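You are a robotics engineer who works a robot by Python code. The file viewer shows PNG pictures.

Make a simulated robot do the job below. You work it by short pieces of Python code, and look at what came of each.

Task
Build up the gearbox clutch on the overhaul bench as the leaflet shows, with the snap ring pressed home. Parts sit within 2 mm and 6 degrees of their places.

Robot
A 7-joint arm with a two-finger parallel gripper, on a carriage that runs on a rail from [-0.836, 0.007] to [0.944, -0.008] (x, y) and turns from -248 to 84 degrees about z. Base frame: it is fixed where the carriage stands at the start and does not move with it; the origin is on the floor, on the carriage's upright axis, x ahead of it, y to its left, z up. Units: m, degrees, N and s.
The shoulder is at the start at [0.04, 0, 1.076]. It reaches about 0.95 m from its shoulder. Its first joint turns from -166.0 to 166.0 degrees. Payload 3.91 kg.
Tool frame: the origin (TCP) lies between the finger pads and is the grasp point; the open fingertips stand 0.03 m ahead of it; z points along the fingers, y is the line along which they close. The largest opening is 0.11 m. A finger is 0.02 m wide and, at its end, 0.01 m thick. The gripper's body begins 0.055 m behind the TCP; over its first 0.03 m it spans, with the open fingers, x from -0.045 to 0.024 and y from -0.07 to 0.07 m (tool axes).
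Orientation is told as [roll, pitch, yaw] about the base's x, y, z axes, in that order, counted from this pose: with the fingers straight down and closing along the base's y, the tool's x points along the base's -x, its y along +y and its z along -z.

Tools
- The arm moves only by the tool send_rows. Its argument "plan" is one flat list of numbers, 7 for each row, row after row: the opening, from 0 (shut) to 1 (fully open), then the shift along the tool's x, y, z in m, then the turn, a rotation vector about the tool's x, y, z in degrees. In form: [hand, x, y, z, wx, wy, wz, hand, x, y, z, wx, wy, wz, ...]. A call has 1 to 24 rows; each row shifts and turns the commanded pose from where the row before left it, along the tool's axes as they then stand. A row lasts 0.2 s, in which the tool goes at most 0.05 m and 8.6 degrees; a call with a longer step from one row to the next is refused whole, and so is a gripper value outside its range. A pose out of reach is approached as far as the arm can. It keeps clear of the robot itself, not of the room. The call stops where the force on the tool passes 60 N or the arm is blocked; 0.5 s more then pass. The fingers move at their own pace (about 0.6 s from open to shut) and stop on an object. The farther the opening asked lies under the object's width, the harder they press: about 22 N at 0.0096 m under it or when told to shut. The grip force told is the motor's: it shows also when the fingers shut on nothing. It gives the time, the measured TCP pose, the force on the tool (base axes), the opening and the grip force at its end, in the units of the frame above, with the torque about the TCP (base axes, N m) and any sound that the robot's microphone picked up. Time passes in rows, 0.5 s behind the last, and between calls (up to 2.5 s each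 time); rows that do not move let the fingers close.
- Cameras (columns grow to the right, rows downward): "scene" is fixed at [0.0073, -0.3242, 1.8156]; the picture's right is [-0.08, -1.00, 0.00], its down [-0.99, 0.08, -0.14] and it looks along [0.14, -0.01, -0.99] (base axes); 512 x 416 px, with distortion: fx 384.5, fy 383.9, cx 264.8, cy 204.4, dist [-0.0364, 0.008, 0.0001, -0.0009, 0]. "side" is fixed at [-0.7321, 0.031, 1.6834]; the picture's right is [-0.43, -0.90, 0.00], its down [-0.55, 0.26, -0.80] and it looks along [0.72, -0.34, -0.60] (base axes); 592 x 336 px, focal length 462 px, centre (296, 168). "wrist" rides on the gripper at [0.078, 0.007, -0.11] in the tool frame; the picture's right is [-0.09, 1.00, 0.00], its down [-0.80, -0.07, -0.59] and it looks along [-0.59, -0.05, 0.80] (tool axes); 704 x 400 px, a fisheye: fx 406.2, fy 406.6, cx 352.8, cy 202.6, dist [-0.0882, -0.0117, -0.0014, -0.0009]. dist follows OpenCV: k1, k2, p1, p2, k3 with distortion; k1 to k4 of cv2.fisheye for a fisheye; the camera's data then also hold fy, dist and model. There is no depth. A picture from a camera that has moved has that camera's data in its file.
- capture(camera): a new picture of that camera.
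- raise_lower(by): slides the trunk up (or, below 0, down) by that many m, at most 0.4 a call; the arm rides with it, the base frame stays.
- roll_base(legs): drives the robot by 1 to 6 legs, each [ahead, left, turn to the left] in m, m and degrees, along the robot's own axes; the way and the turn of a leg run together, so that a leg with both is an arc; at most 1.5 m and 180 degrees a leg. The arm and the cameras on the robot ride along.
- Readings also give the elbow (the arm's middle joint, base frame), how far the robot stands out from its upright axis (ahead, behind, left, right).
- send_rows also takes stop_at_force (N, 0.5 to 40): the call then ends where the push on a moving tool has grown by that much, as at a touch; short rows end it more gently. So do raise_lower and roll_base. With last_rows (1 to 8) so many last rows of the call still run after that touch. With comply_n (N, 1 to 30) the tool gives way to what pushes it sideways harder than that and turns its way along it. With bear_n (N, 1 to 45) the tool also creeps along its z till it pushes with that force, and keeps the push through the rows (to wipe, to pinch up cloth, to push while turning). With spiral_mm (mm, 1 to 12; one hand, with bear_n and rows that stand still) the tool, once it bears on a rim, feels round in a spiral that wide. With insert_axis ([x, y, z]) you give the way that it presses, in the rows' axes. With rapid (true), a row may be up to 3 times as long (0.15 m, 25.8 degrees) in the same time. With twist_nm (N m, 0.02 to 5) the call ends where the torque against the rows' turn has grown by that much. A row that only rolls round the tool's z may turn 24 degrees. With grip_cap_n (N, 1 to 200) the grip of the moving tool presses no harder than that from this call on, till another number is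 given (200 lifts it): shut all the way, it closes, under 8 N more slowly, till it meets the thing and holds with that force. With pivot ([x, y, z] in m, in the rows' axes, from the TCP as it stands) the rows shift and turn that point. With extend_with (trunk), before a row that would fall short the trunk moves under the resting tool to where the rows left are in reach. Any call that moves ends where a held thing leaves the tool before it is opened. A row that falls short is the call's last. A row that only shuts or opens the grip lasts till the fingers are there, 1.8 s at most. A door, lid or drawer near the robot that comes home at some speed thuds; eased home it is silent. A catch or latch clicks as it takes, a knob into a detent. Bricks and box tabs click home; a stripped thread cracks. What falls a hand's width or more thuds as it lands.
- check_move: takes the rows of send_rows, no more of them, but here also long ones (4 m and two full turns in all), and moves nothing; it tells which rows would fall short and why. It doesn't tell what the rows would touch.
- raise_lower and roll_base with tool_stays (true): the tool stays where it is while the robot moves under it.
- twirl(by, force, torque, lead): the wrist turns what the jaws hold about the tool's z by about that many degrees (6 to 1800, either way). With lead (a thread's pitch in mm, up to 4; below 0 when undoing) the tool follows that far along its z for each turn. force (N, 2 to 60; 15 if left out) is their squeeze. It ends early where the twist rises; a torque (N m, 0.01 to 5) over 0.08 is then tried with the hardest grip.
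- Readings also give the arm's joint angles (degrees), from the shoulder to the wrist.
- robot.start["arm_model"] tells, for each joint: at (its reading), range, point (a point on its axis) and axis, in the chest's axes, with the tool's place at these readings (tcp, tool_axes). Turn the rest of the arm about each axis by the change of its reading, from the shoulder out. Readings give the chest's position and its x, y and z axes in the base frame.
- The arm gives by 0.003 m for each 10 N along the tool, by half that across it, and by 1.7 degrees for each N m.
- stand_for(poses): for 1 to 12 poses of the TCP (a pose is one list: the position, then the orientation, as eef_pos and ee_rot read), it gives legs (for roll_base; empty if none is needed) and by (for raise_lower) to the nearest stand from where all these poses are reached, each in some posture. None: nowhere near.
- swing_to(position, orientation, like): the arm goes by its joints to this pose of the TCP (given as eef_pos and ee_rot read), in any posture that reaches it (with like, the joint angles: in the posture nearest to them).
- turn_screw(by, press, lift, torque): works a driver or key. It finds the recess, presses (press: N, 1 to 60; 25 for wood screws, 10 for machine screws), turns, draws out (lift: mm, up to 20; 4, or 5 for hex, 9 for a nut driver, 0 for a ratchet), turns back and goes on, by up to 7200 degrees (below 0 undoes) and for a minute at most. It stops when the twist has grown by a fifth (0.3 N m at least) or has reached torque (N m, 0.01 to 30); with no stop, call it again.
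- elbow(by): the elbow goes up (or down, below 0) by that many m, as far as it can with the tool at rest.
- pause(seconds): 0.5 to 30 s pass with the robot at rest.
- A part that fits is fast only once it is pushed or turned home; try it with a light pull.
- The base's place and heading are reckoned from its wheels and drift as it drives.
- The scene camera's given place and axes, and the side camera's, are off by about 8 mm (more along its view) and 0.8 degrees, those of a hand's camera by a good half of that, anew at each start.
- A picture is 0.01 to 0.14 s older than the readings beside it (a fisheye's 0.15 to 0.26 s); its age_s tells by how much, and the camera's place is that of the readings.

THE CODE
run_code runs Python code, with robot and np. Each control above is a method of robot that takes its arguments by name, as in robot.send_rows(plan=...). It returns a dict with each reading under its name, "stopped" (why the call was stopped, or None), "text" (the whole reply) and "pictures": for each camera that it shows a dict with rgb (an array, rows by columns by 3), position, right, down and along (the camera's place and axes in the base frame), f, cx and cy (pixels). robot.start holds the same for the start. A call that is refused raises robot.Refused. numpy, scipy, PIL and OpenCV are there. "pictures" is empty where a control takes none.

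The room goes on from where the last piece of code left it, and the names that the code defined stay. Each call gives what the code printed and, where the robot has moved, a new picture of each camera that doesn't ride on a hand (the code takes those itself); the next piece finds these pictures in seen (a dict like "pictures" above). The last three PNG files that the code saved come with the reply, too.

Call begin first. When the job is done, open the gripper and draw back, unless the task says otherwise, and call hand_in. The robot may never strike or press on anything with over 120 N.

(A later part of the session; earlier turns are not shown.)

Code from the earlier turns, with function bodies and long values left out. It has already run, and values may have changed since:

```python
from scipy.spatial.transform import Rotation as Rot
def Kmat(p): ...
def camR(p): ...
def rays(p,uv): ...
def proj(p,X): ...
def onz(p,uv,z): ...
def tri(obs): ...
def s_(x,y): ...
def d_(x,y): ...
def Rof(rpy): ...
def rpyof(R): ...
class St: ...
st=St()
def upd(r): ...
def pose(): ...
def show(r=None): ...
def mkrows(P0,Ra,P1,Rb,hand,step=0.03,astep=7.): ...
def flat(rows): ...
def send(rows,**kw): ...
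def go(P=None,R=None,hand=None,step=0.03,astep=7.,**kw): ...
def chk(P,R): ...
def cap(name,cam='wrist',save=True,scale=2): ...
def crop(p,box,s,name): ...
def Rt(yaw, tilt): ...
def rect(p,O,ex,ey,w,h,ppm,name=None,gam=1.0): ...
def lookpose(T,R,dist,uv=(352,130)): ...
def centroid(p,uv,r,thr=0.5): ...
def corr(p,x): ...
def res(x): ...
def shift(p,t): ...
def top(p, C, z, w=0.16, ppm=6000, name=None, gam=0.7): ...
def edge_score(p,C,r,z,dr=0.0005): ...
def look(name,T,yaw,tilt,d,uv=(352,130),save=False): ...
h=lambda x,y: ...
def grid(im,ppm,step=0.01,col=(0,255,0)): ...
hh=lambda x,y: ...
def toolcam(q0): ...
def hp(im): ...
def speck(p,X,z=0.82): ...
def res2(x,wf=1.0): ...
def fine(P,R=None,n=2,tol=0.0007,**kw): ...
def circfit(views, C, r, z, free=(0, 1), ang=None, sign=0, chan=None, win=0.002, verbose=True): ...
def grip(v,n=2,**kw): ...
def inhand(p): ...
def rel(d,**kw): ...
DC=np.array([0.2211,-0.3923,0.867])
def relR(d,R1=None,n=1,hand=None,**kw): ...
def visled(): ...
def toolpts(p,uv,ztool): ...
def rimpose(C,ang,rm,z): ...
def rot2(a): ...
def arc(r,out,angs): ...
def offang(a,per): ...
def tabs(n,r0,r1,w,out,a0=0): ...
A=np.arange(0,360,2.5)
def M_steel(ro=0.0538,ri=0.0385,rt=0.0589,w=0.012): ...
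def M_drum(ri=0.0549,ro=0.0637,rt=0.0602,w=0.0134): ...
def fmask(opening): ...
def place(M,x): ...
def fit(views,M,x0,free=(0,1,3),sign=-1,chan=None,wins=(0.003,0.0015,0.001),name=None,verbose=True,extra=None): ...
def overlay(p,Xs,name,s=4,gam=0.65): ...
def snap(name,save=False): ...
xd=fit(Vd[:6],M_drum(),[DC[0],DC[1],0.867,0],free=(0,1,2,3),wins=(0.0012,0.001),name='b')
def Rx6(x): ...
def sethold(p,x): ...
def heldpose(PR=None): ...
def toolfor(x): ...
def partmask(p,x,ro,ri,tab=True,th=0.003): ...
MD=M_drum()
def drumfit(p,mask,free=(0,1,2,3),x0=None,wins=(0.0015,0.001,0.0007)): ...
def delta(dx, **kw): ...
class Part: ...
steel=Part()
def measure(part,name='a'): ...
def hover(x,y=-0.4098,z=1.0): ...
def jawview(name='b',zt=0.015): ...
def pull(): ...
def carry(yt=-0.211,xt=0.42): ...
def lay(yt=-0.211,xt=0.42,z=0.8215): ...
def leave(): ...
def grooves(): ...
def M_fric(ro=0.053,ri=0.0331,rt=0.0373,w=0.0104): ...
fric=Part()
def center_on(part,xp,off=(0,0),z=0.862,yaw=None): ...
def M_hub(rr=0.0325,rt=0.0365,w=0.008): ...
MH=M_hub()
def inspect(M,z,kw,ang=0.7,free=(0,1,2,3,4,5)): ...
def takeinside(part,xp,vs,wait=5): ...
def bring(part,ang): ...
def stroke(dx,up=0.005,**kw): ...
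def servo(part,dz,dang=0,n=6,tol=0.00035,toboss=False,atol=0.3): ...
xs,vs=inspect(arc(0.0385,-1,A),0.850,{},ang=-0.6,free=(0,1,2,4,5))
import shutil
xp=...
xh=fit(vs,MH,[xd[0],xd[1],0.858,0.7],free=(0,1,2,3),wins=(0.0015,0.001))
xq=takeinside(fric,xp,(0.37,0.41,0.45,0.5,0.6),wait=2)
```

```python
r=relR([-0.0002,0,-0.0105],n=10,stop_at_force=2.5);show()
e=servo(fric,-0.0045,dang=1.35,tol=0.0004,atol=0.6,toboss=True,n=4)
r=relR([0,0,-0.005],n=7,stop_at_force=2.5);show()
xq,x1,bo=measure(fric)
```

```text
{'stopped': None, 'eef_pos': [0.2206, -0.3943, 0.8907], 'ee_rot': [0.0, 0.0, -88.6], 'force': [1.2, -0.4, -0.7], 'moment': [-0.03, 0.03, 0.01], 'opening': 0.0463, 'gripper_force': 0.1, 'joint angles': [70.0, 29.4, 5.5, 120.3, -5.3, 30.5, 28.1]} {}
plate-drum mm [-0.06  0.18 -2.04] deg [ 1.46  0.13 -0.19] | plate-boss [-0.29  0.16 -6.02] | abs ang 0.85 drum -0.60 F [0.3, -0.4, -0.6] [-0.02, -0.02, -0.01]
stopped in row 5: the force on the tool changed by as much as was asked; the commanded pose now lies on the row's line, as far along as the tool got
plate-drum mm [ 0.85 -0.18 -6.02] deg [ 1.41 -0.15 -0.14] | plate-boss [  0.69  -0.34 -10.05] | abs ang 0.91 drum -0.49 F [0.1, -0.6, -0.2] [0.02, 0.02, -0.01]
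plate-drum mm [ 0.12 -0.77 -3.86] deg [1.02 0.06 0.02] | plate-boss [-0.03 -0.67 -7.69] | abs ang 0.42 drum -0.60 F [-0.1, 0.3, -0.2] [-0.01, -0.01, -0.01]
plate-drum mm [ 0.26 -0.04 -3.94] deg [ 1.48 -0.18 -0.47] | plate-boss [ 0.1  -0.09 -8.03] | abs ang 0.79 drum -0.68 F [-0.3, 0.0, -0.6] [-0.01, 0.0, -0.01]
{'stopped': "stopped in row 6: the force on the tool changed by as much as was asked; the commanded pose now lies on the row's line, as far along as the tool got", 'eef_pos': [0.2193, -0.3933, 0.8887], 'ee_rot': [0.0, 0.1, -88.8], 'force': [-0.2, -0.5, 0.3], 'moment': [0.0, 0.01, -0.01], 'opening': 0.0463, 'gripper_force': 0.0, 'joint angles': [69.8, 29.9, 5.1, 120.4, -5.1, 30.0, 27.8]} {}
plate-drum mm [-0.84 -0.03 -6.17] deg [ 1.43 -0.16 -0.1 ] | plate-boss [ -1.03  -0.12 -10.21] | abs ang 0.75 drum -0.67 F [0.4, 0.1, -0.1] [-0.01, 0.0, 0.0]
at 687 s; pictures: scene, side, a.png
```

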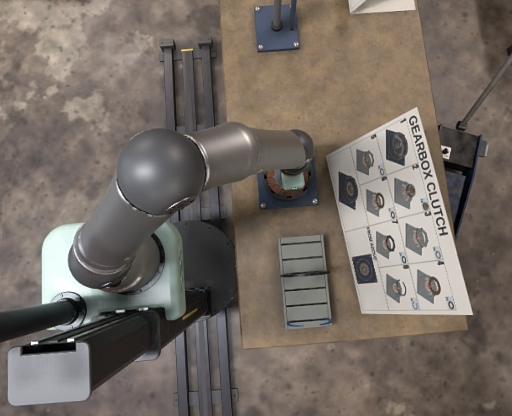

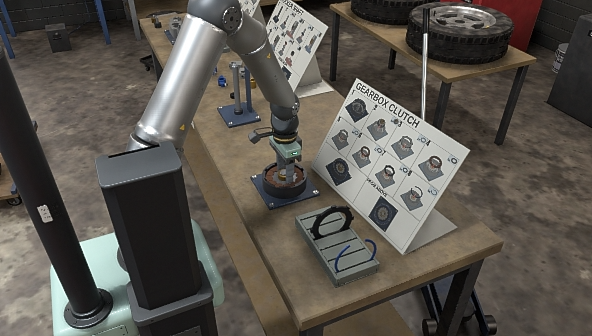

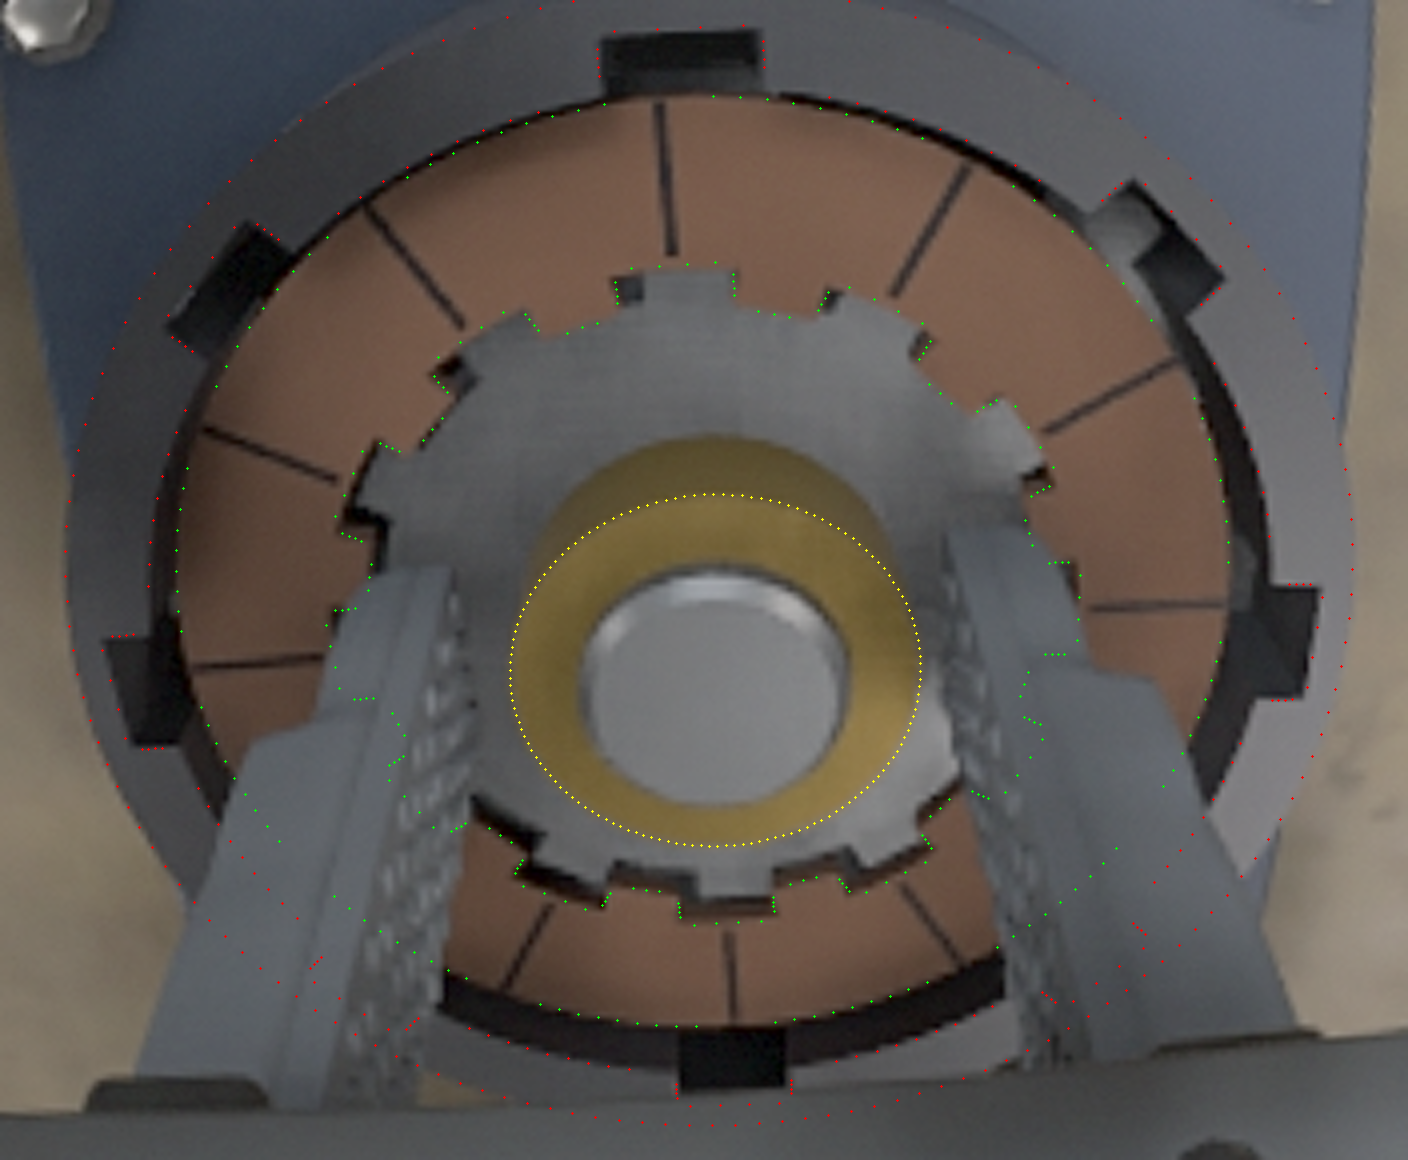

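```python
for i in range(4):
    e=xq-bo
    if np.hypot(*e[:2])<0.0004: break
    relR([-0.55*e[0],-0.55*e[1],0.0002 if i==0 else 0])
    xq,x1,bo=measure(fric)
```

```text
plate-drum mm [ 0.18 -0.08 -6.29] deg [ 1.44 -0.07 -0.22] | plate-boss [  0.05  -0.02 -10.05] | abs ang 0.65 drum -0.79 F [0.5, 0.2, 0.5] [0.02, 0.01, 0.04]
at 691 s; pictures: scene, side, a.png
```

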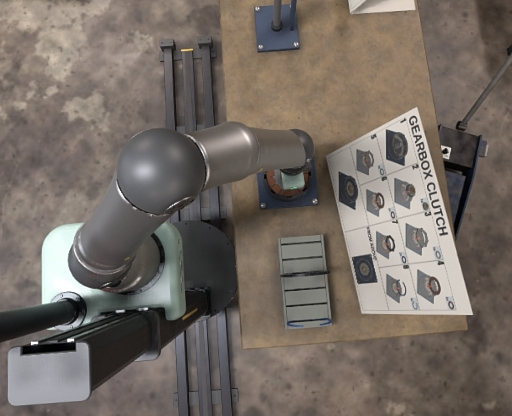

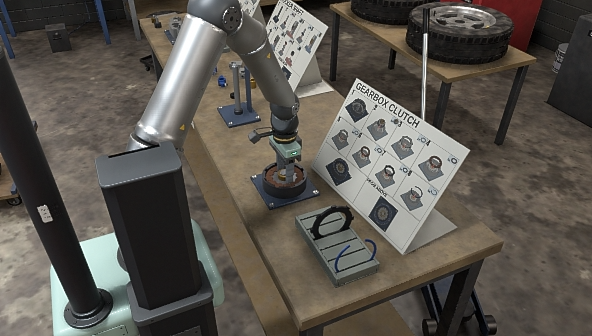

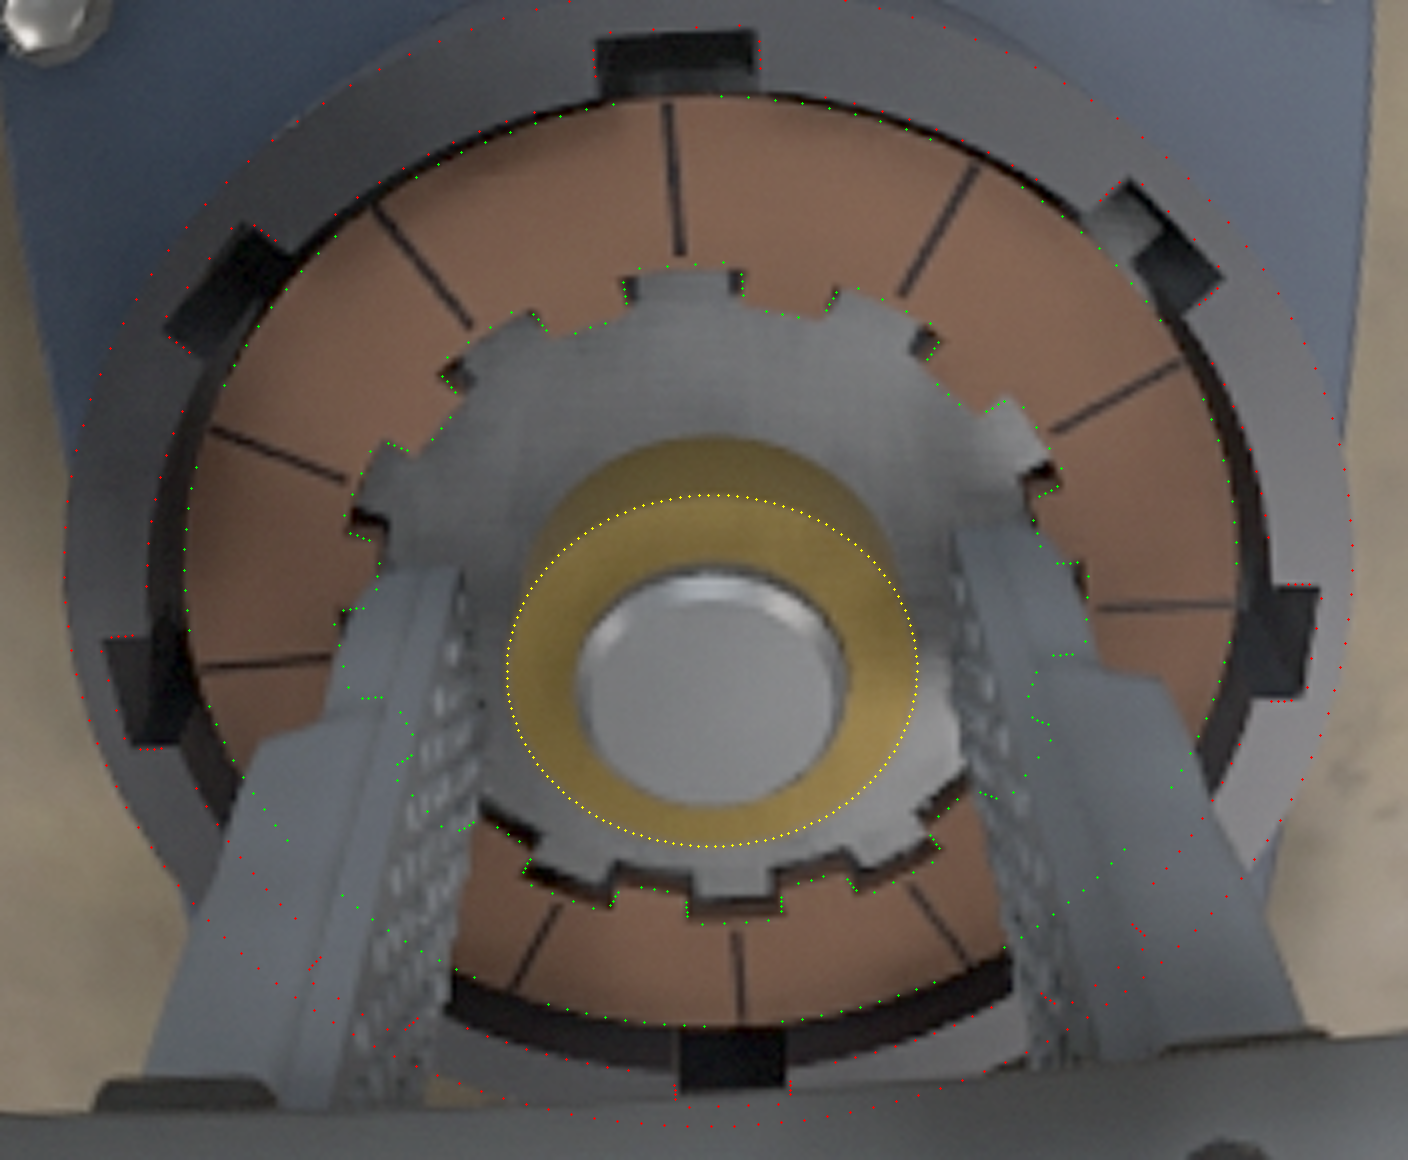

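```python
grip(0.45,2);grip(0.37,3);show()
p=snap('r');crop(p,(190,0,530,280),4,'b')
relR([0,0,0.03],n=6,stop_at_force=4)
xs,vs=inspect(fric.M,0.853,fric.kw)
shutil.copy('a.png','c.png')
hover(-0.0298,z=0.995)
```

```text
{'stopped': None, 'eef_pos': [0.2215, -0.3944, 0.8899], 'ee_rot': [0.0, 0.0, -88.8], 'force': [0.3, 0.3, 0.1], 'moment': [0.0, -0.03, 0.02], 'opening': 0.041, 'gripper_force': 0.1, 'joint angles': [69.7, 29.9, 5.1, 120.3, -5.1, 30.0, 27.9]} {}
a1 [ 0.2243 -0.3925  0.9771]
a2 [ 0.2453 -0.3568  0.9684]
a3 [ 0.1848 -0.3826  0.9705]
fit [ 0.2212 -0.3922  0.8525  0.5842 -0.7377  0.0524] mad px 0.51 667
rel drum mm [  0.05   0.24 -13.94] [ 1.27 -0.74  0.05]
{'stopped': None, 'eef_pos': [-0.0277, -0.4109, 0.9958], 'ee_rot': [-0.1, -0.1, -90.6], 'force': [0.0, 0.1, 0.0], 'moment': [-0.01, 0.01, 0.01], 'opening': 0.0179, 'gripper_force': 0.2, 'joint angles': [102.3, 15.4, 3.4, 120.2, -1.6, 44.2, -7.3]} {}
[-0.0277 -0.4113  0.9961]
at 711 s; pictures: scene, side, b.png, c.png, a.png
```

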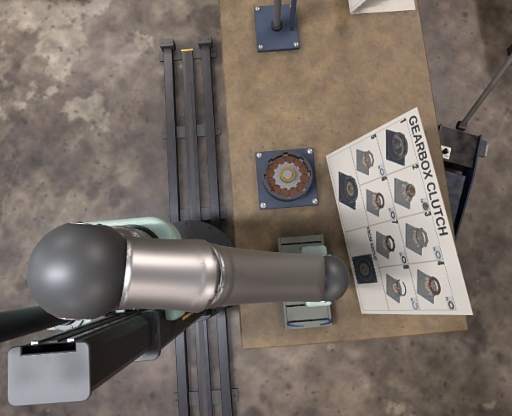

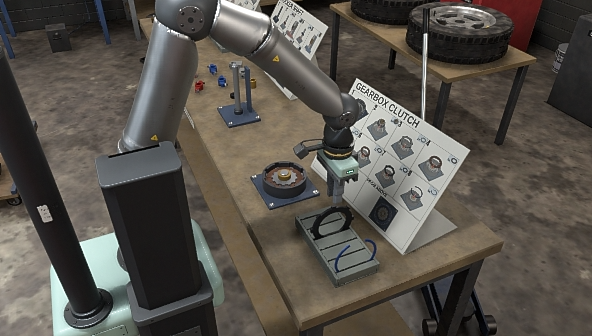

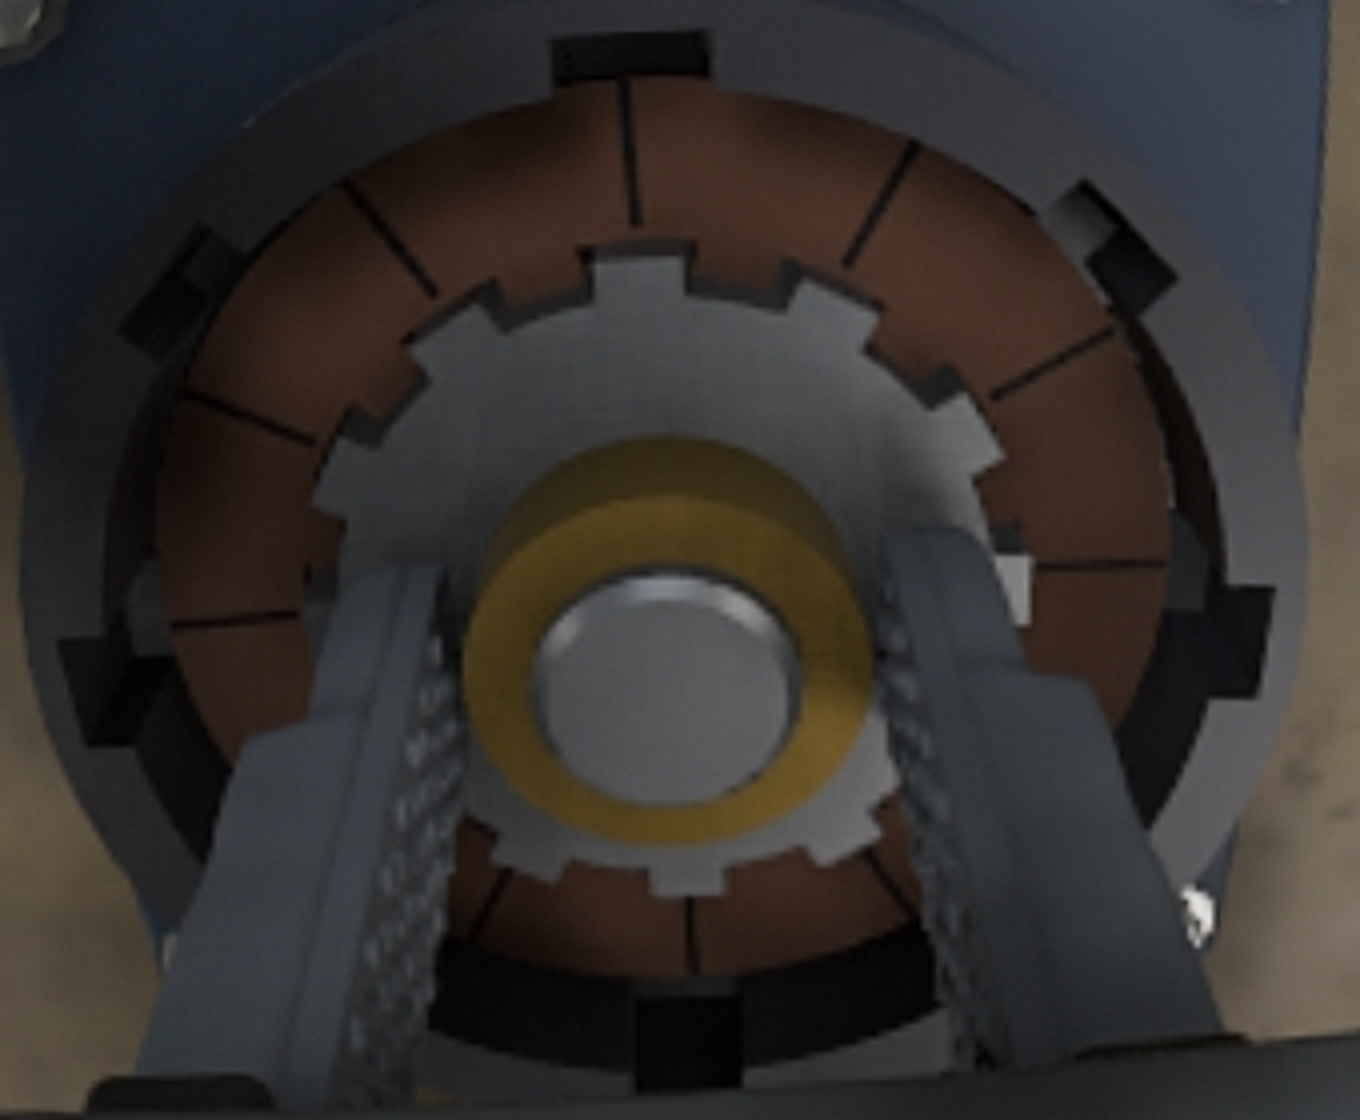

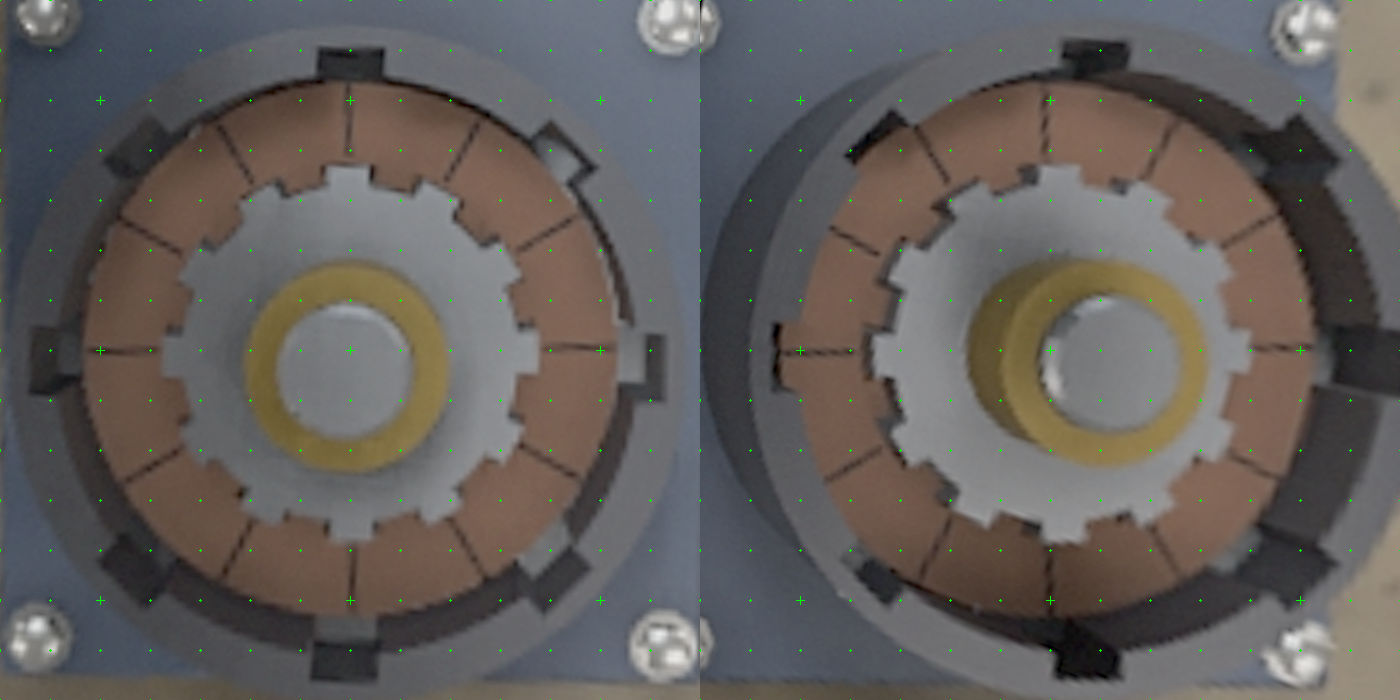

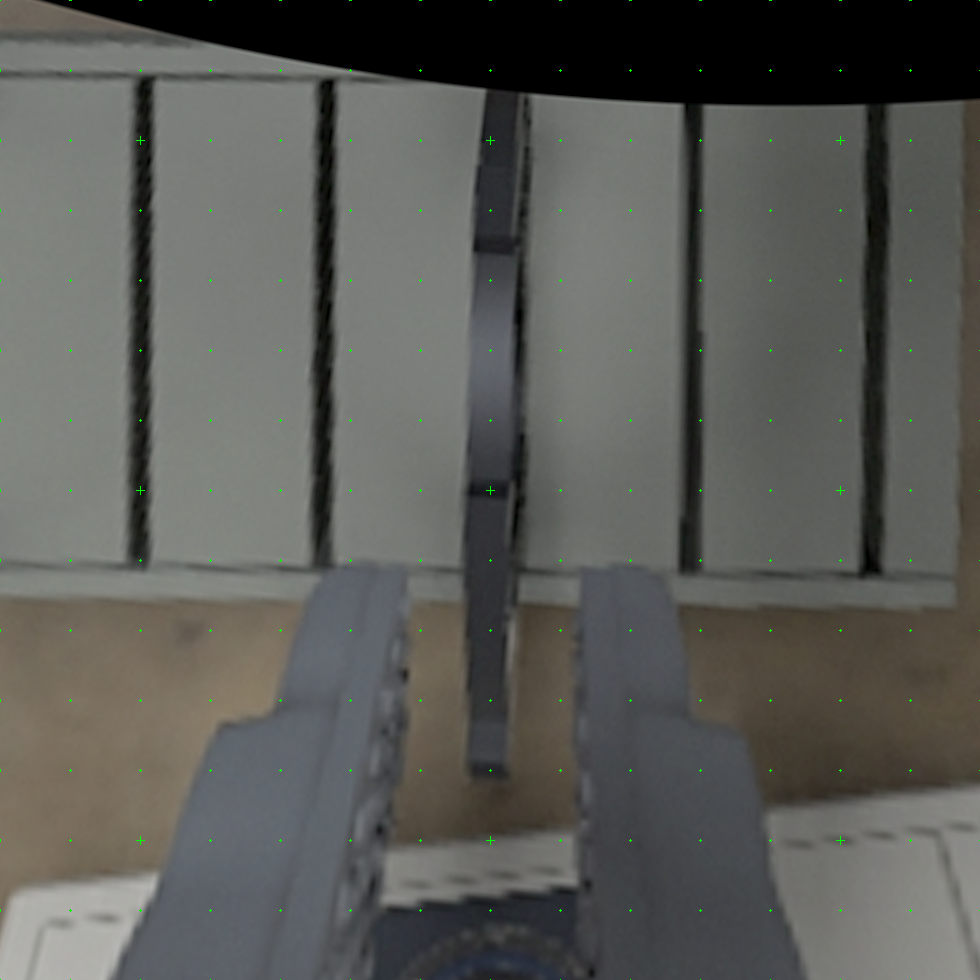

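```python
r=relR([-0.0008,0.0,-0.043],n=9,stop_at_force=3,hand=0.19)
jawview()
```

```text
{'stopped': None, 'eef_pos': [-0.0304, -0.4107, 0.9512], 'ee_rot': [-0.1, -0.1, -90.6], 'force': [-0.8, -0.5, 0.8], 'moment': [0.0, -0.03, 0.01], 'opening': 0.0211, 'gripper_force': 0.0, 'joint angles': [101.8, 20.4, 2.6, 122.2, -1.8, 37.3, -7.4]} {}
at 714 s; pictures: scene, side, b.png
```

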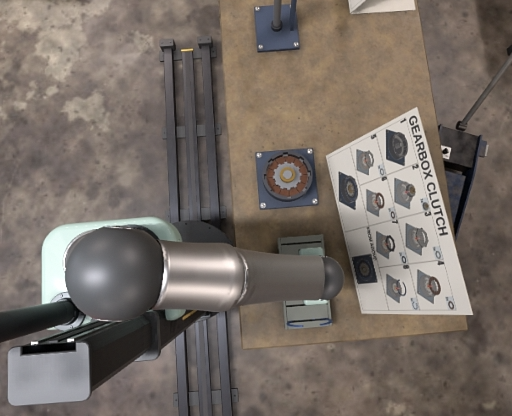

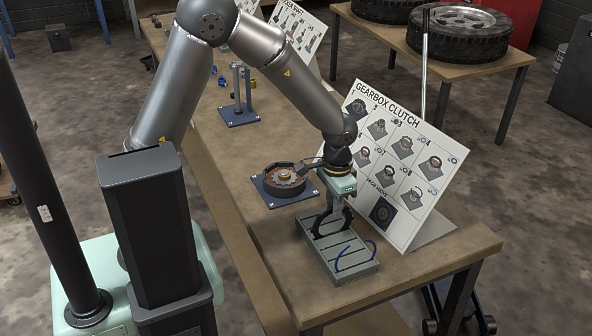

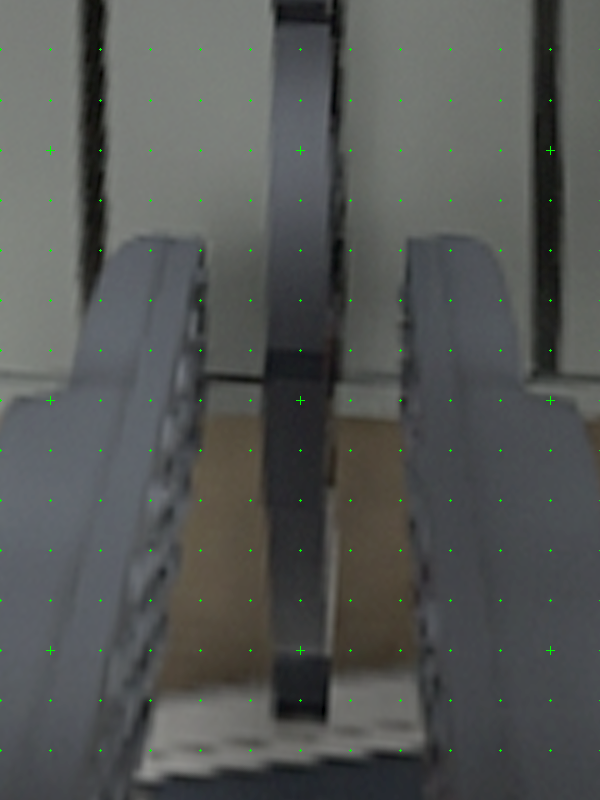

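```python
black=Part();black.M=steel.M;black.ro=0.0538;black.ri=0.0385;black.tab=True;black.th=0.006;black.kw=dict(sign=0)
relR([-0.0003,0.0005,0])
if pull() and carry() and lay(z=0.823):
    grip(0.2,3)
    relR([0,0.04,0],n=4,stop_at_force=4)
    go([0.42,-0.17,0.93],[-90,0,0],step=0.03)
    go([0.42,-0.27,1.0],[-45,0,0])
    go([0.42,-0.29,0.98],[0,0,0]);show()
    PC=np.array([0.42,-0.279,0.826])
    go(hand=0.42)
    a=look('p1',PC,-90,-10,0.24,uv=(352,105));show()
    c=fit([a],arc(0.0385,-1,A),PC,free=(0,1),wins=(0.006,0.003,0.001),sign=1)
    xp=fit([a],black.M,[c[0],c[1],0.826,-0.5],name='a',sign=1)
```

```text
{'stopped': None, 'eef_pos': [-0.0305, -0.4106, 0.9501], 'ee_rot': [-0.1, -0.1, -90.6], 'force': [0.2, -0.4, -0.3], 'moment': [-0.05, -0.05, -0.05], 'opening': 0.0059, 'gripper_force': 22.2, 'joint angles': [101.8, 20.4, 2.6, 122.3, -1.7, 37.1, -7.4]} {}
{'stopped': None, 'eef_pos': [-0.0309, -0.4103, 0.9901], 'ee_rot': [-0.1, -0.1, -90.6], 'force': [-0.1, 0.1, -1.6], 'moment': [0.01, 0.01, -0.03], 'opening': 0.0059, 'gripper_force': 21.9, 'joint angles': [101.6, 15.9, 2.2, 120.7, -1.1, 43.2, -8.0]} {}
{'stopped': None, 'eef_pos': [-0.0304, -0.4085, 1.116], 'ee_rot': [-0.1, -0.1, -90.6], 'force': [-0.1, 0.4, -2.3], 'moment': [-0.01, 0.03, 0.01], 'opening': 0.0059, 'gripper_force': 22.0, 'joint angles': [100.3, 5.8, 0.5, 111.2, -0.3, 62.8, -9.1]} {}
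{'stopped': None, 'eef_pos': [0.4184, -0.2074, 0.849], 'ee_rot': [-89.0, 0.1, 0.0], 'force': [0.3, 0.4, -2.6], 'moment': [0.13, -0.01, 0.02], 'opening': 0.0059, 'gripper_force': 22.3, 'joint angles': [9.8, 63.5, 9.7, 119.4, -95.1, 97.9, 91.6]} {}
{'stopped': None, 'eef_pos': [0.4217, -0.2115, 0.8293], 'ee_rot': [-89.4, -0.2, -0.6], 'force': [-0.1, 0.3, -2.6], 'moment': [0.11, 0.01, 0.02], 'opening': 0.0059, 'gripper_force': 22.4, 'joint angles': [9.8, 66.7, 8.8, 116.7, -95.3, 97.7, 92.6]} {}
{'stopped': None, 'eef_pos': [0.4204, -0.2121, 0.8243], 'ee_rot': [-89.2, 0.1, -0.3], 'force': [-0.5, 1.0, -1.0], 'moment': [0.02, -0.02, 0.01], 'opening': 0.0059, 'gripper_force': 22.3, 'joint angles': [9.6, 67.4, 8.6, 116.4, -95.6, 97.5, 92.7]} {}
{'stopped': None, 'eef_pos': [0.4162, -0.2925, 0.9772], 'ee_rot': [0.4, 0.0, 0.2], 'force': [0.1, -0.2, -0.1], 'moment': [-0.02, -0.02, 0.04], 'opening': 0.0219, 'gripper_force': 0.0, 'joint angles': [65.6, 28.4, 34.7, 109.5, -20.7, 48.7, -20.3]} {}
p1 [ 0.4221 -0.284   0.9394]
{'stopped': None, 'eef_pos': [0.4225, -0.2829, 0.9391], 'ee_rot': [-0.1, 9.7, -90.2], 'force': [-0.2, 0.5, 0.3], 'moment': [0.02, 0.01, 0.03], 'opening': 0.0458, 'gripper_force': 0.1, 'joint angles': [51.5, 31.6, 15.2, 106.8, -0.5, 48.6, 52.4]} {}
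fit [ 0.4189 -0.2776  0.826   0.      0.      0.    ] mad px 0.41 57
fit [ 0.4187 -0.2776  0.826  -0.5996  0.      0.    ] mad px 0.34 164
at 751 s; pictures: scene, side, a.png
```

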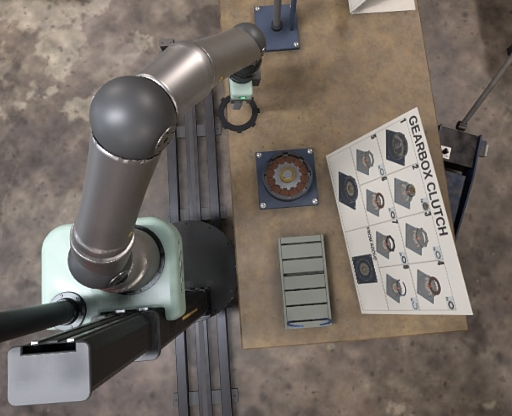

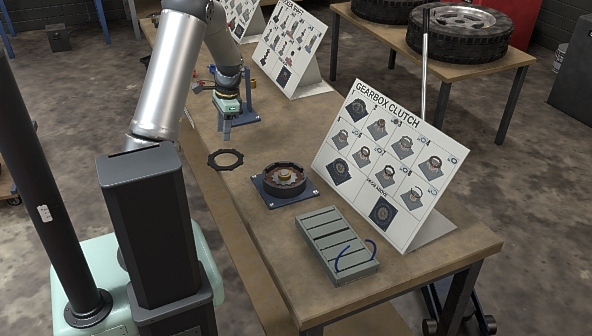

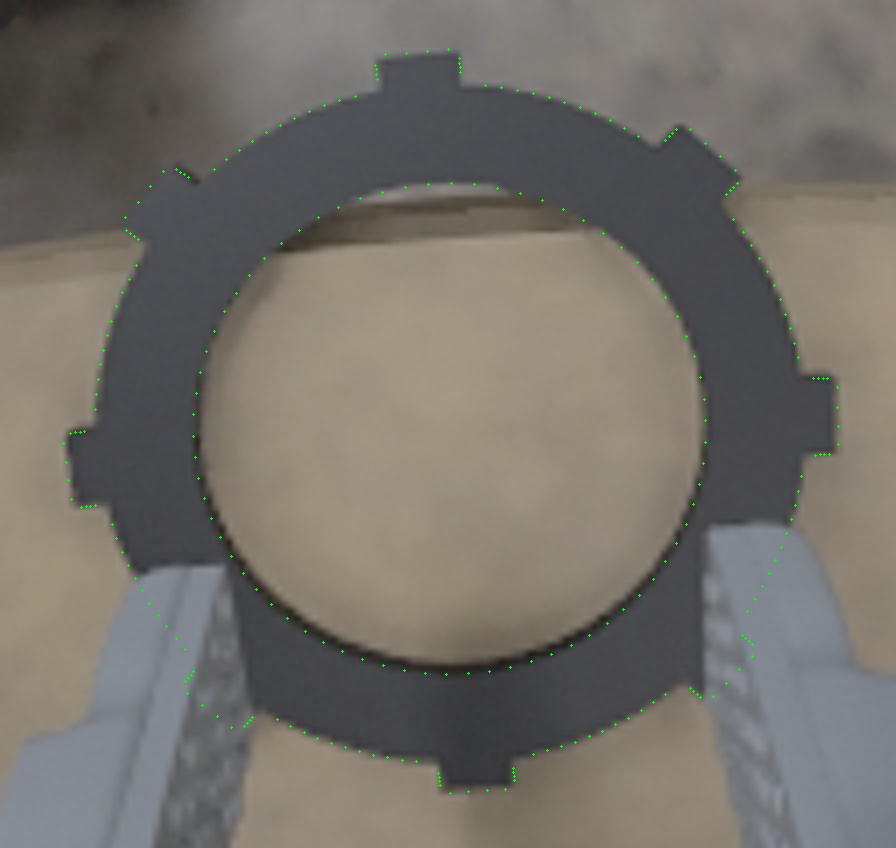

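```python
def place(M,x):
    R=Rot.from_euler('zxy',[x[3],x[4],x[5]],degrees=True).as_matrix()
    z=M[:,4] if M.shape[1]>4 else 0*M[:,0]
    return np.c_[M[:,:2],z]@R.T+x[:3],np.c_[M[:,2:4],0*M[:,0]]@R.T
def silh(M,cam,th):
    f=((np.array(cam)-M[:,:2])*M[:,2:4]).sum(1)>0
    return np.c_[M[:,:4],-th*f]
black.M=silh(steel.M,[0.0065,0.079],0.006);black.kw=dict(sign=1)
xq=takeinside(black,xp,(0.47,0.52,0.58,0.7),wait=5)
```

```text
fit [ 0.4188 -0.2779  0.826  -0.5956  0.      0.    ] mad px 0.35 168
err [-0.0005 -0.0002] [  0.3235  -0.3263 -90.6047] [ 0.4191 -0.2775  0.8618]
{'stopped': "stopped in row 13: the force on the tool changed by as much as was asked; the commanded pose now lies on the row's line, as far along as the tool got", 'eef_pos': [0.4204, -0.2789, 0.8498], 'ee_rot': [0.3, -0.3, -90.5], 'force': [-0.2, -0.4, 0.6], 'moment': [-0.04, 0.01, 0.0], 'opening': 0.0458, 'gripper_force': 0.0, 'joint angles': [42.8, 38.0, 8.0, 113.5, -10.5, 28.8, 63.2]} {}
0.0517 0.0519 [0.6, -0.7, 0.6]
0.0572 0.0571 [-0.2, 0.2, 0.1]
0.0638 0.0586 [-0.2, -0.5, 0.1]
0.077 0.0593 [-0.5, 0.4, -0.3]
773.1 [ 0.0012 -0.      0.0242] [ 0.4193 -0.277   0.8323 -0.6006  0.2954 -0.1162] 0.0593 [-0.1, 0.0, -2.2]
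780.9 [ 0.0012 -0.      0.0242] [ 0.4193 -0.2771  0.8323 -0.6169  0.2103  0.0278] 0.0597 [-0.1, 0.0, -1.8]
at 782 s; pictures: scene, side, a.png
```

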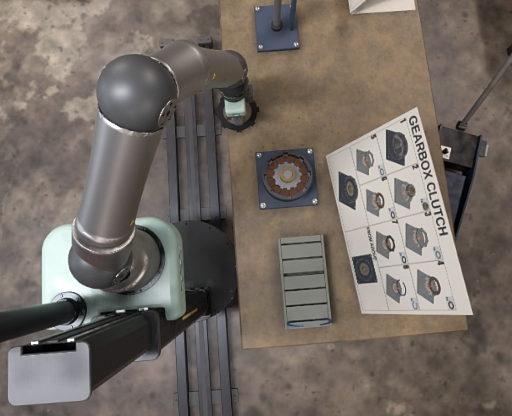

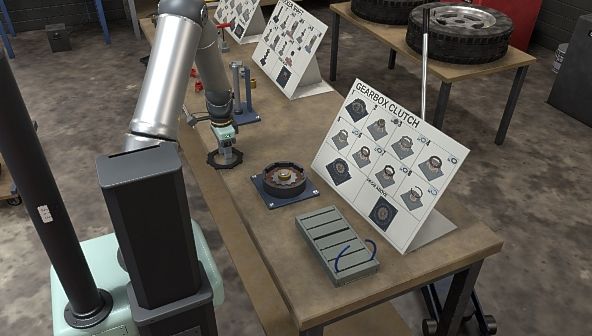

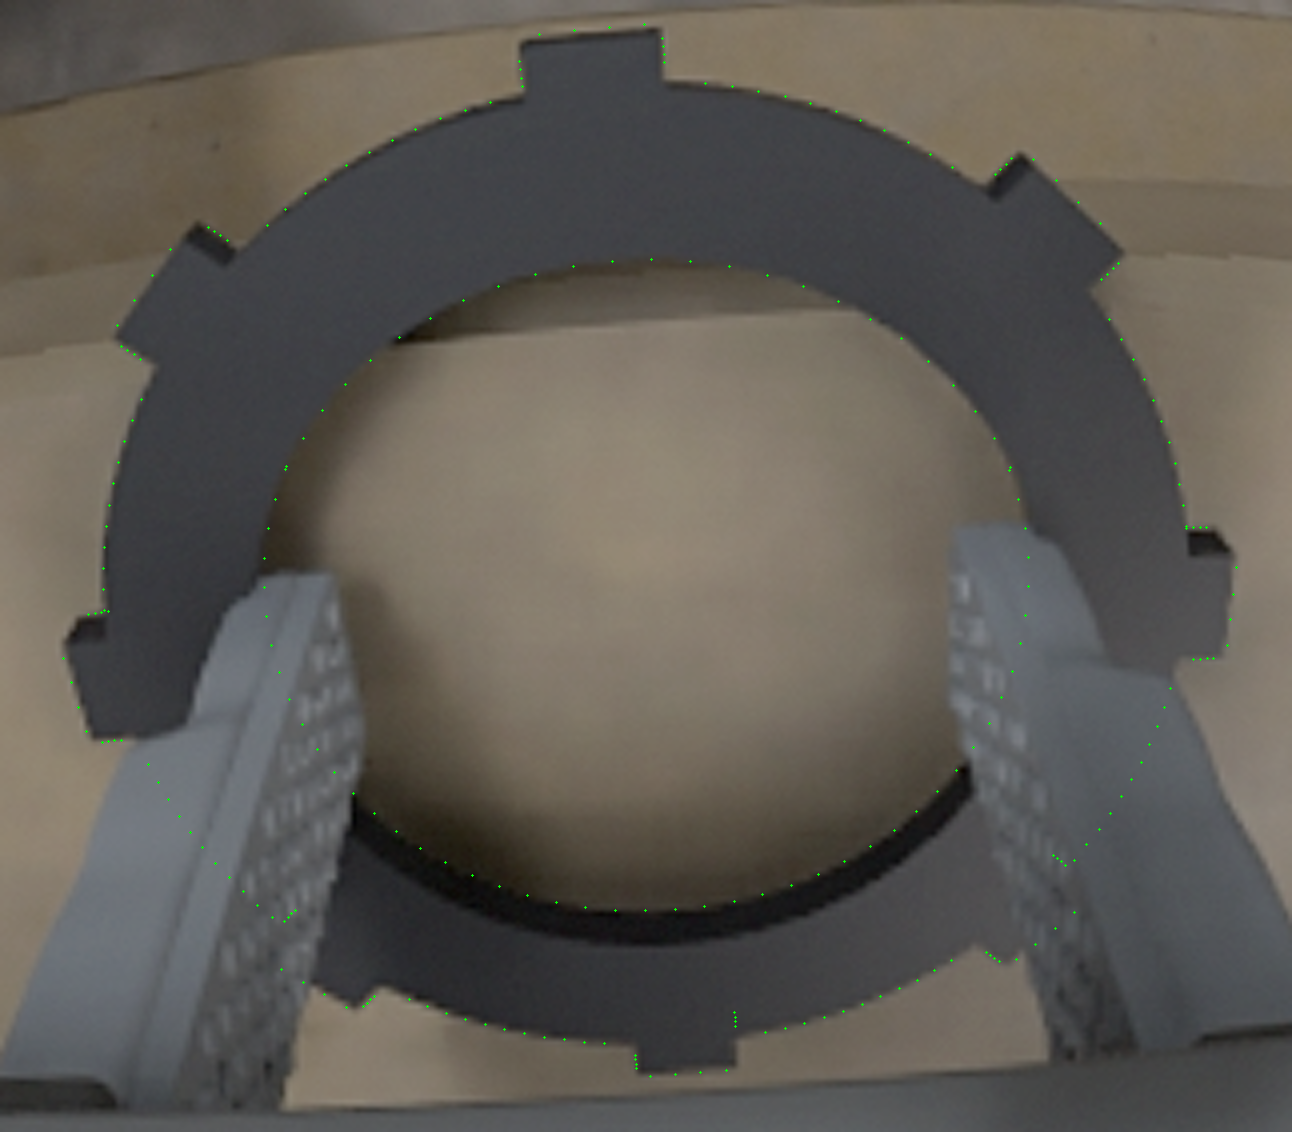

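```python
def measure(part,name='a'):
    p=snap('q');xq=heldpose(p['tcp'])
    if not getattr(part,'fixed',False):
        xq=fit([p],part.M,xq,free=range(6),verbose=False,wins=(0.002,0.0012,0.0008),**part.kw);sethold(p,xq)
    mk=partmask(p,xq,part.ro,part.ri,part.tab,part.th)
    bo=fit([p],arc(0.019,1,np.arange(120,400,4)),[DC[0],DC[1],0.8705],free=(0,1,2),chan=[1,0,-1],wins=(0.003,0.0015,0.001),verbose=False)
    x0=xd.copy();x0[:2]=bo[:2];x0[2]=bo[2]-0.0037
    x1=fit([p],np.vstack([MD,arc(0.0637,1,A)]),x0,free=(0,1,2,3),wins=(0.001,0.0007),extra=mk,sign=0,verbose=False)
    overlay(p,[place(part.M,xq)[0],place(np.vstack([MD,arc(0.0637,1,A)]),x1)[0],place(arc(0.019,1,A),bo)[0]],name)
    e=xq-x1;print('plate-drum mm',np.round(e[:3]*1000,2),'deg',np.round(e[3:],2),'| plate-boss',np.round((xq-bo)[:3]*1000,2),'| abs ang %.2f drum %.2f'%(xq[3],x1[3]),'F',st.r['force'],st.r['moment'])
    return xq,x1,bo
black.fixed=True
bring(black,-0.65)
e=servo(black,0.0075,n=8)
```

```text
plate-drum mm [ 1.38 -0.43 16.85] deg [ 0.09 -0.29  0.14] | plate-boss [ 1.24 -0.2  13.31] | abs ang -0.58 drum -0.67 F [-0.3, -0.4, -2.4] [0.04, 0.0, 0.01]
plate-drum mm [-0.23 -1.19 10.75] deg [ 0.01 -0.27  0.15] | plate-boss [-0.36 -1.22  7.16] | abs ang -0.55 drum -0.56 F [0.1, -0.2, -2.0] [0.01, 0.01, 0.02]
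plate-drum mm [0.17 0.04 8.45] deg [ 0.02 -0.3   0.19] | plate-boss [-0.    0.18  4.84] | abs ang -0.52 drum -0.55 F [-1.2, 0.6, -2.5] [0.01, 0.02, -0.01]
at 807 s; pictures: scene, side, a.png
```

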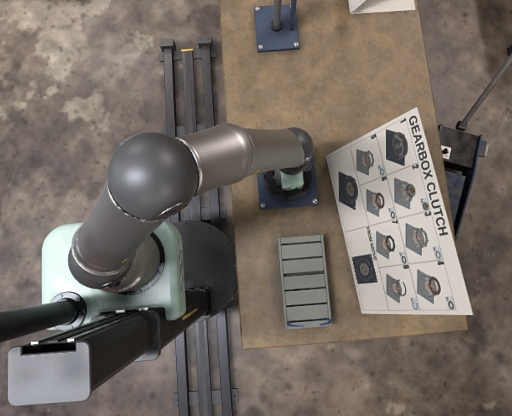

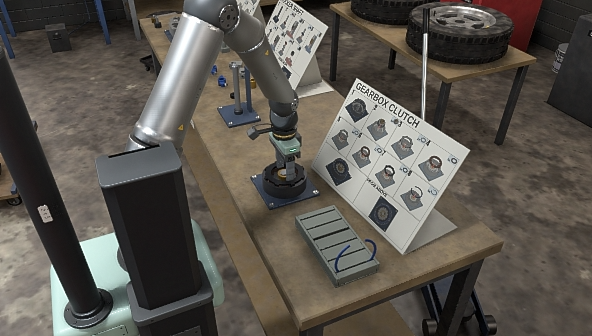

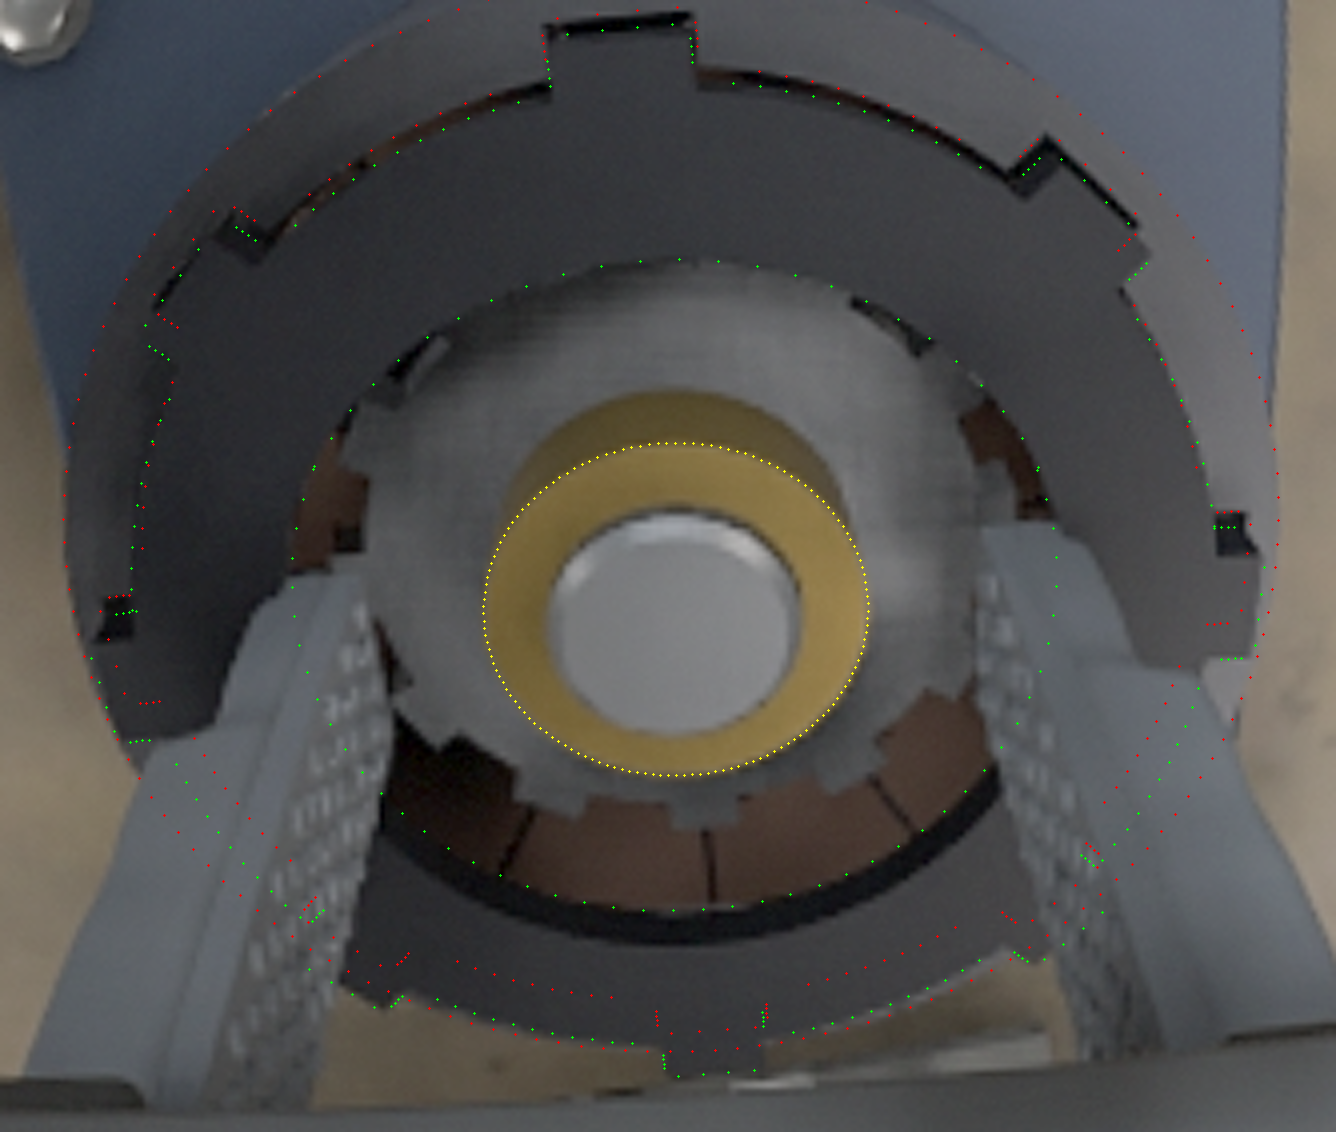

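```python
r=relR([0,0,-0.015],n=15,stop_at_force=2.5);show()
xq,x1,bo=measure(black)
```

```text
{'stopped': "stopped in row 9: the force on the tool changed by as much as was asked; the commanded pose now lies on the row's line, as far along as the tool got", 'eef_pos': [0.2207, -0.3935, 0.891], 'ee_rot': [0.1, -0.8, -90.5], 'force': [0.7, -0.9, -1.9], 'moment': [-0.02, 0.01, -0.01], 'opening': 0.0597, 'gripper_force': 0.0, 'joint angles': [70.7, 29.2, 6.4, 121.0, -6.6, 29.3, 31.1]} {}
plate-drum mm [-0.34  0.3  -0.13] deg [ 0.02 -0.28  0.17] | plate-boss [-0.55  0.56 -3.97] | abs ang -0.55 drum -0.57 F [0.3, 0.3, -2.2] [-0.01, -0.07, -0.02]
at 813 s; pictures: scene, side, a.png
```

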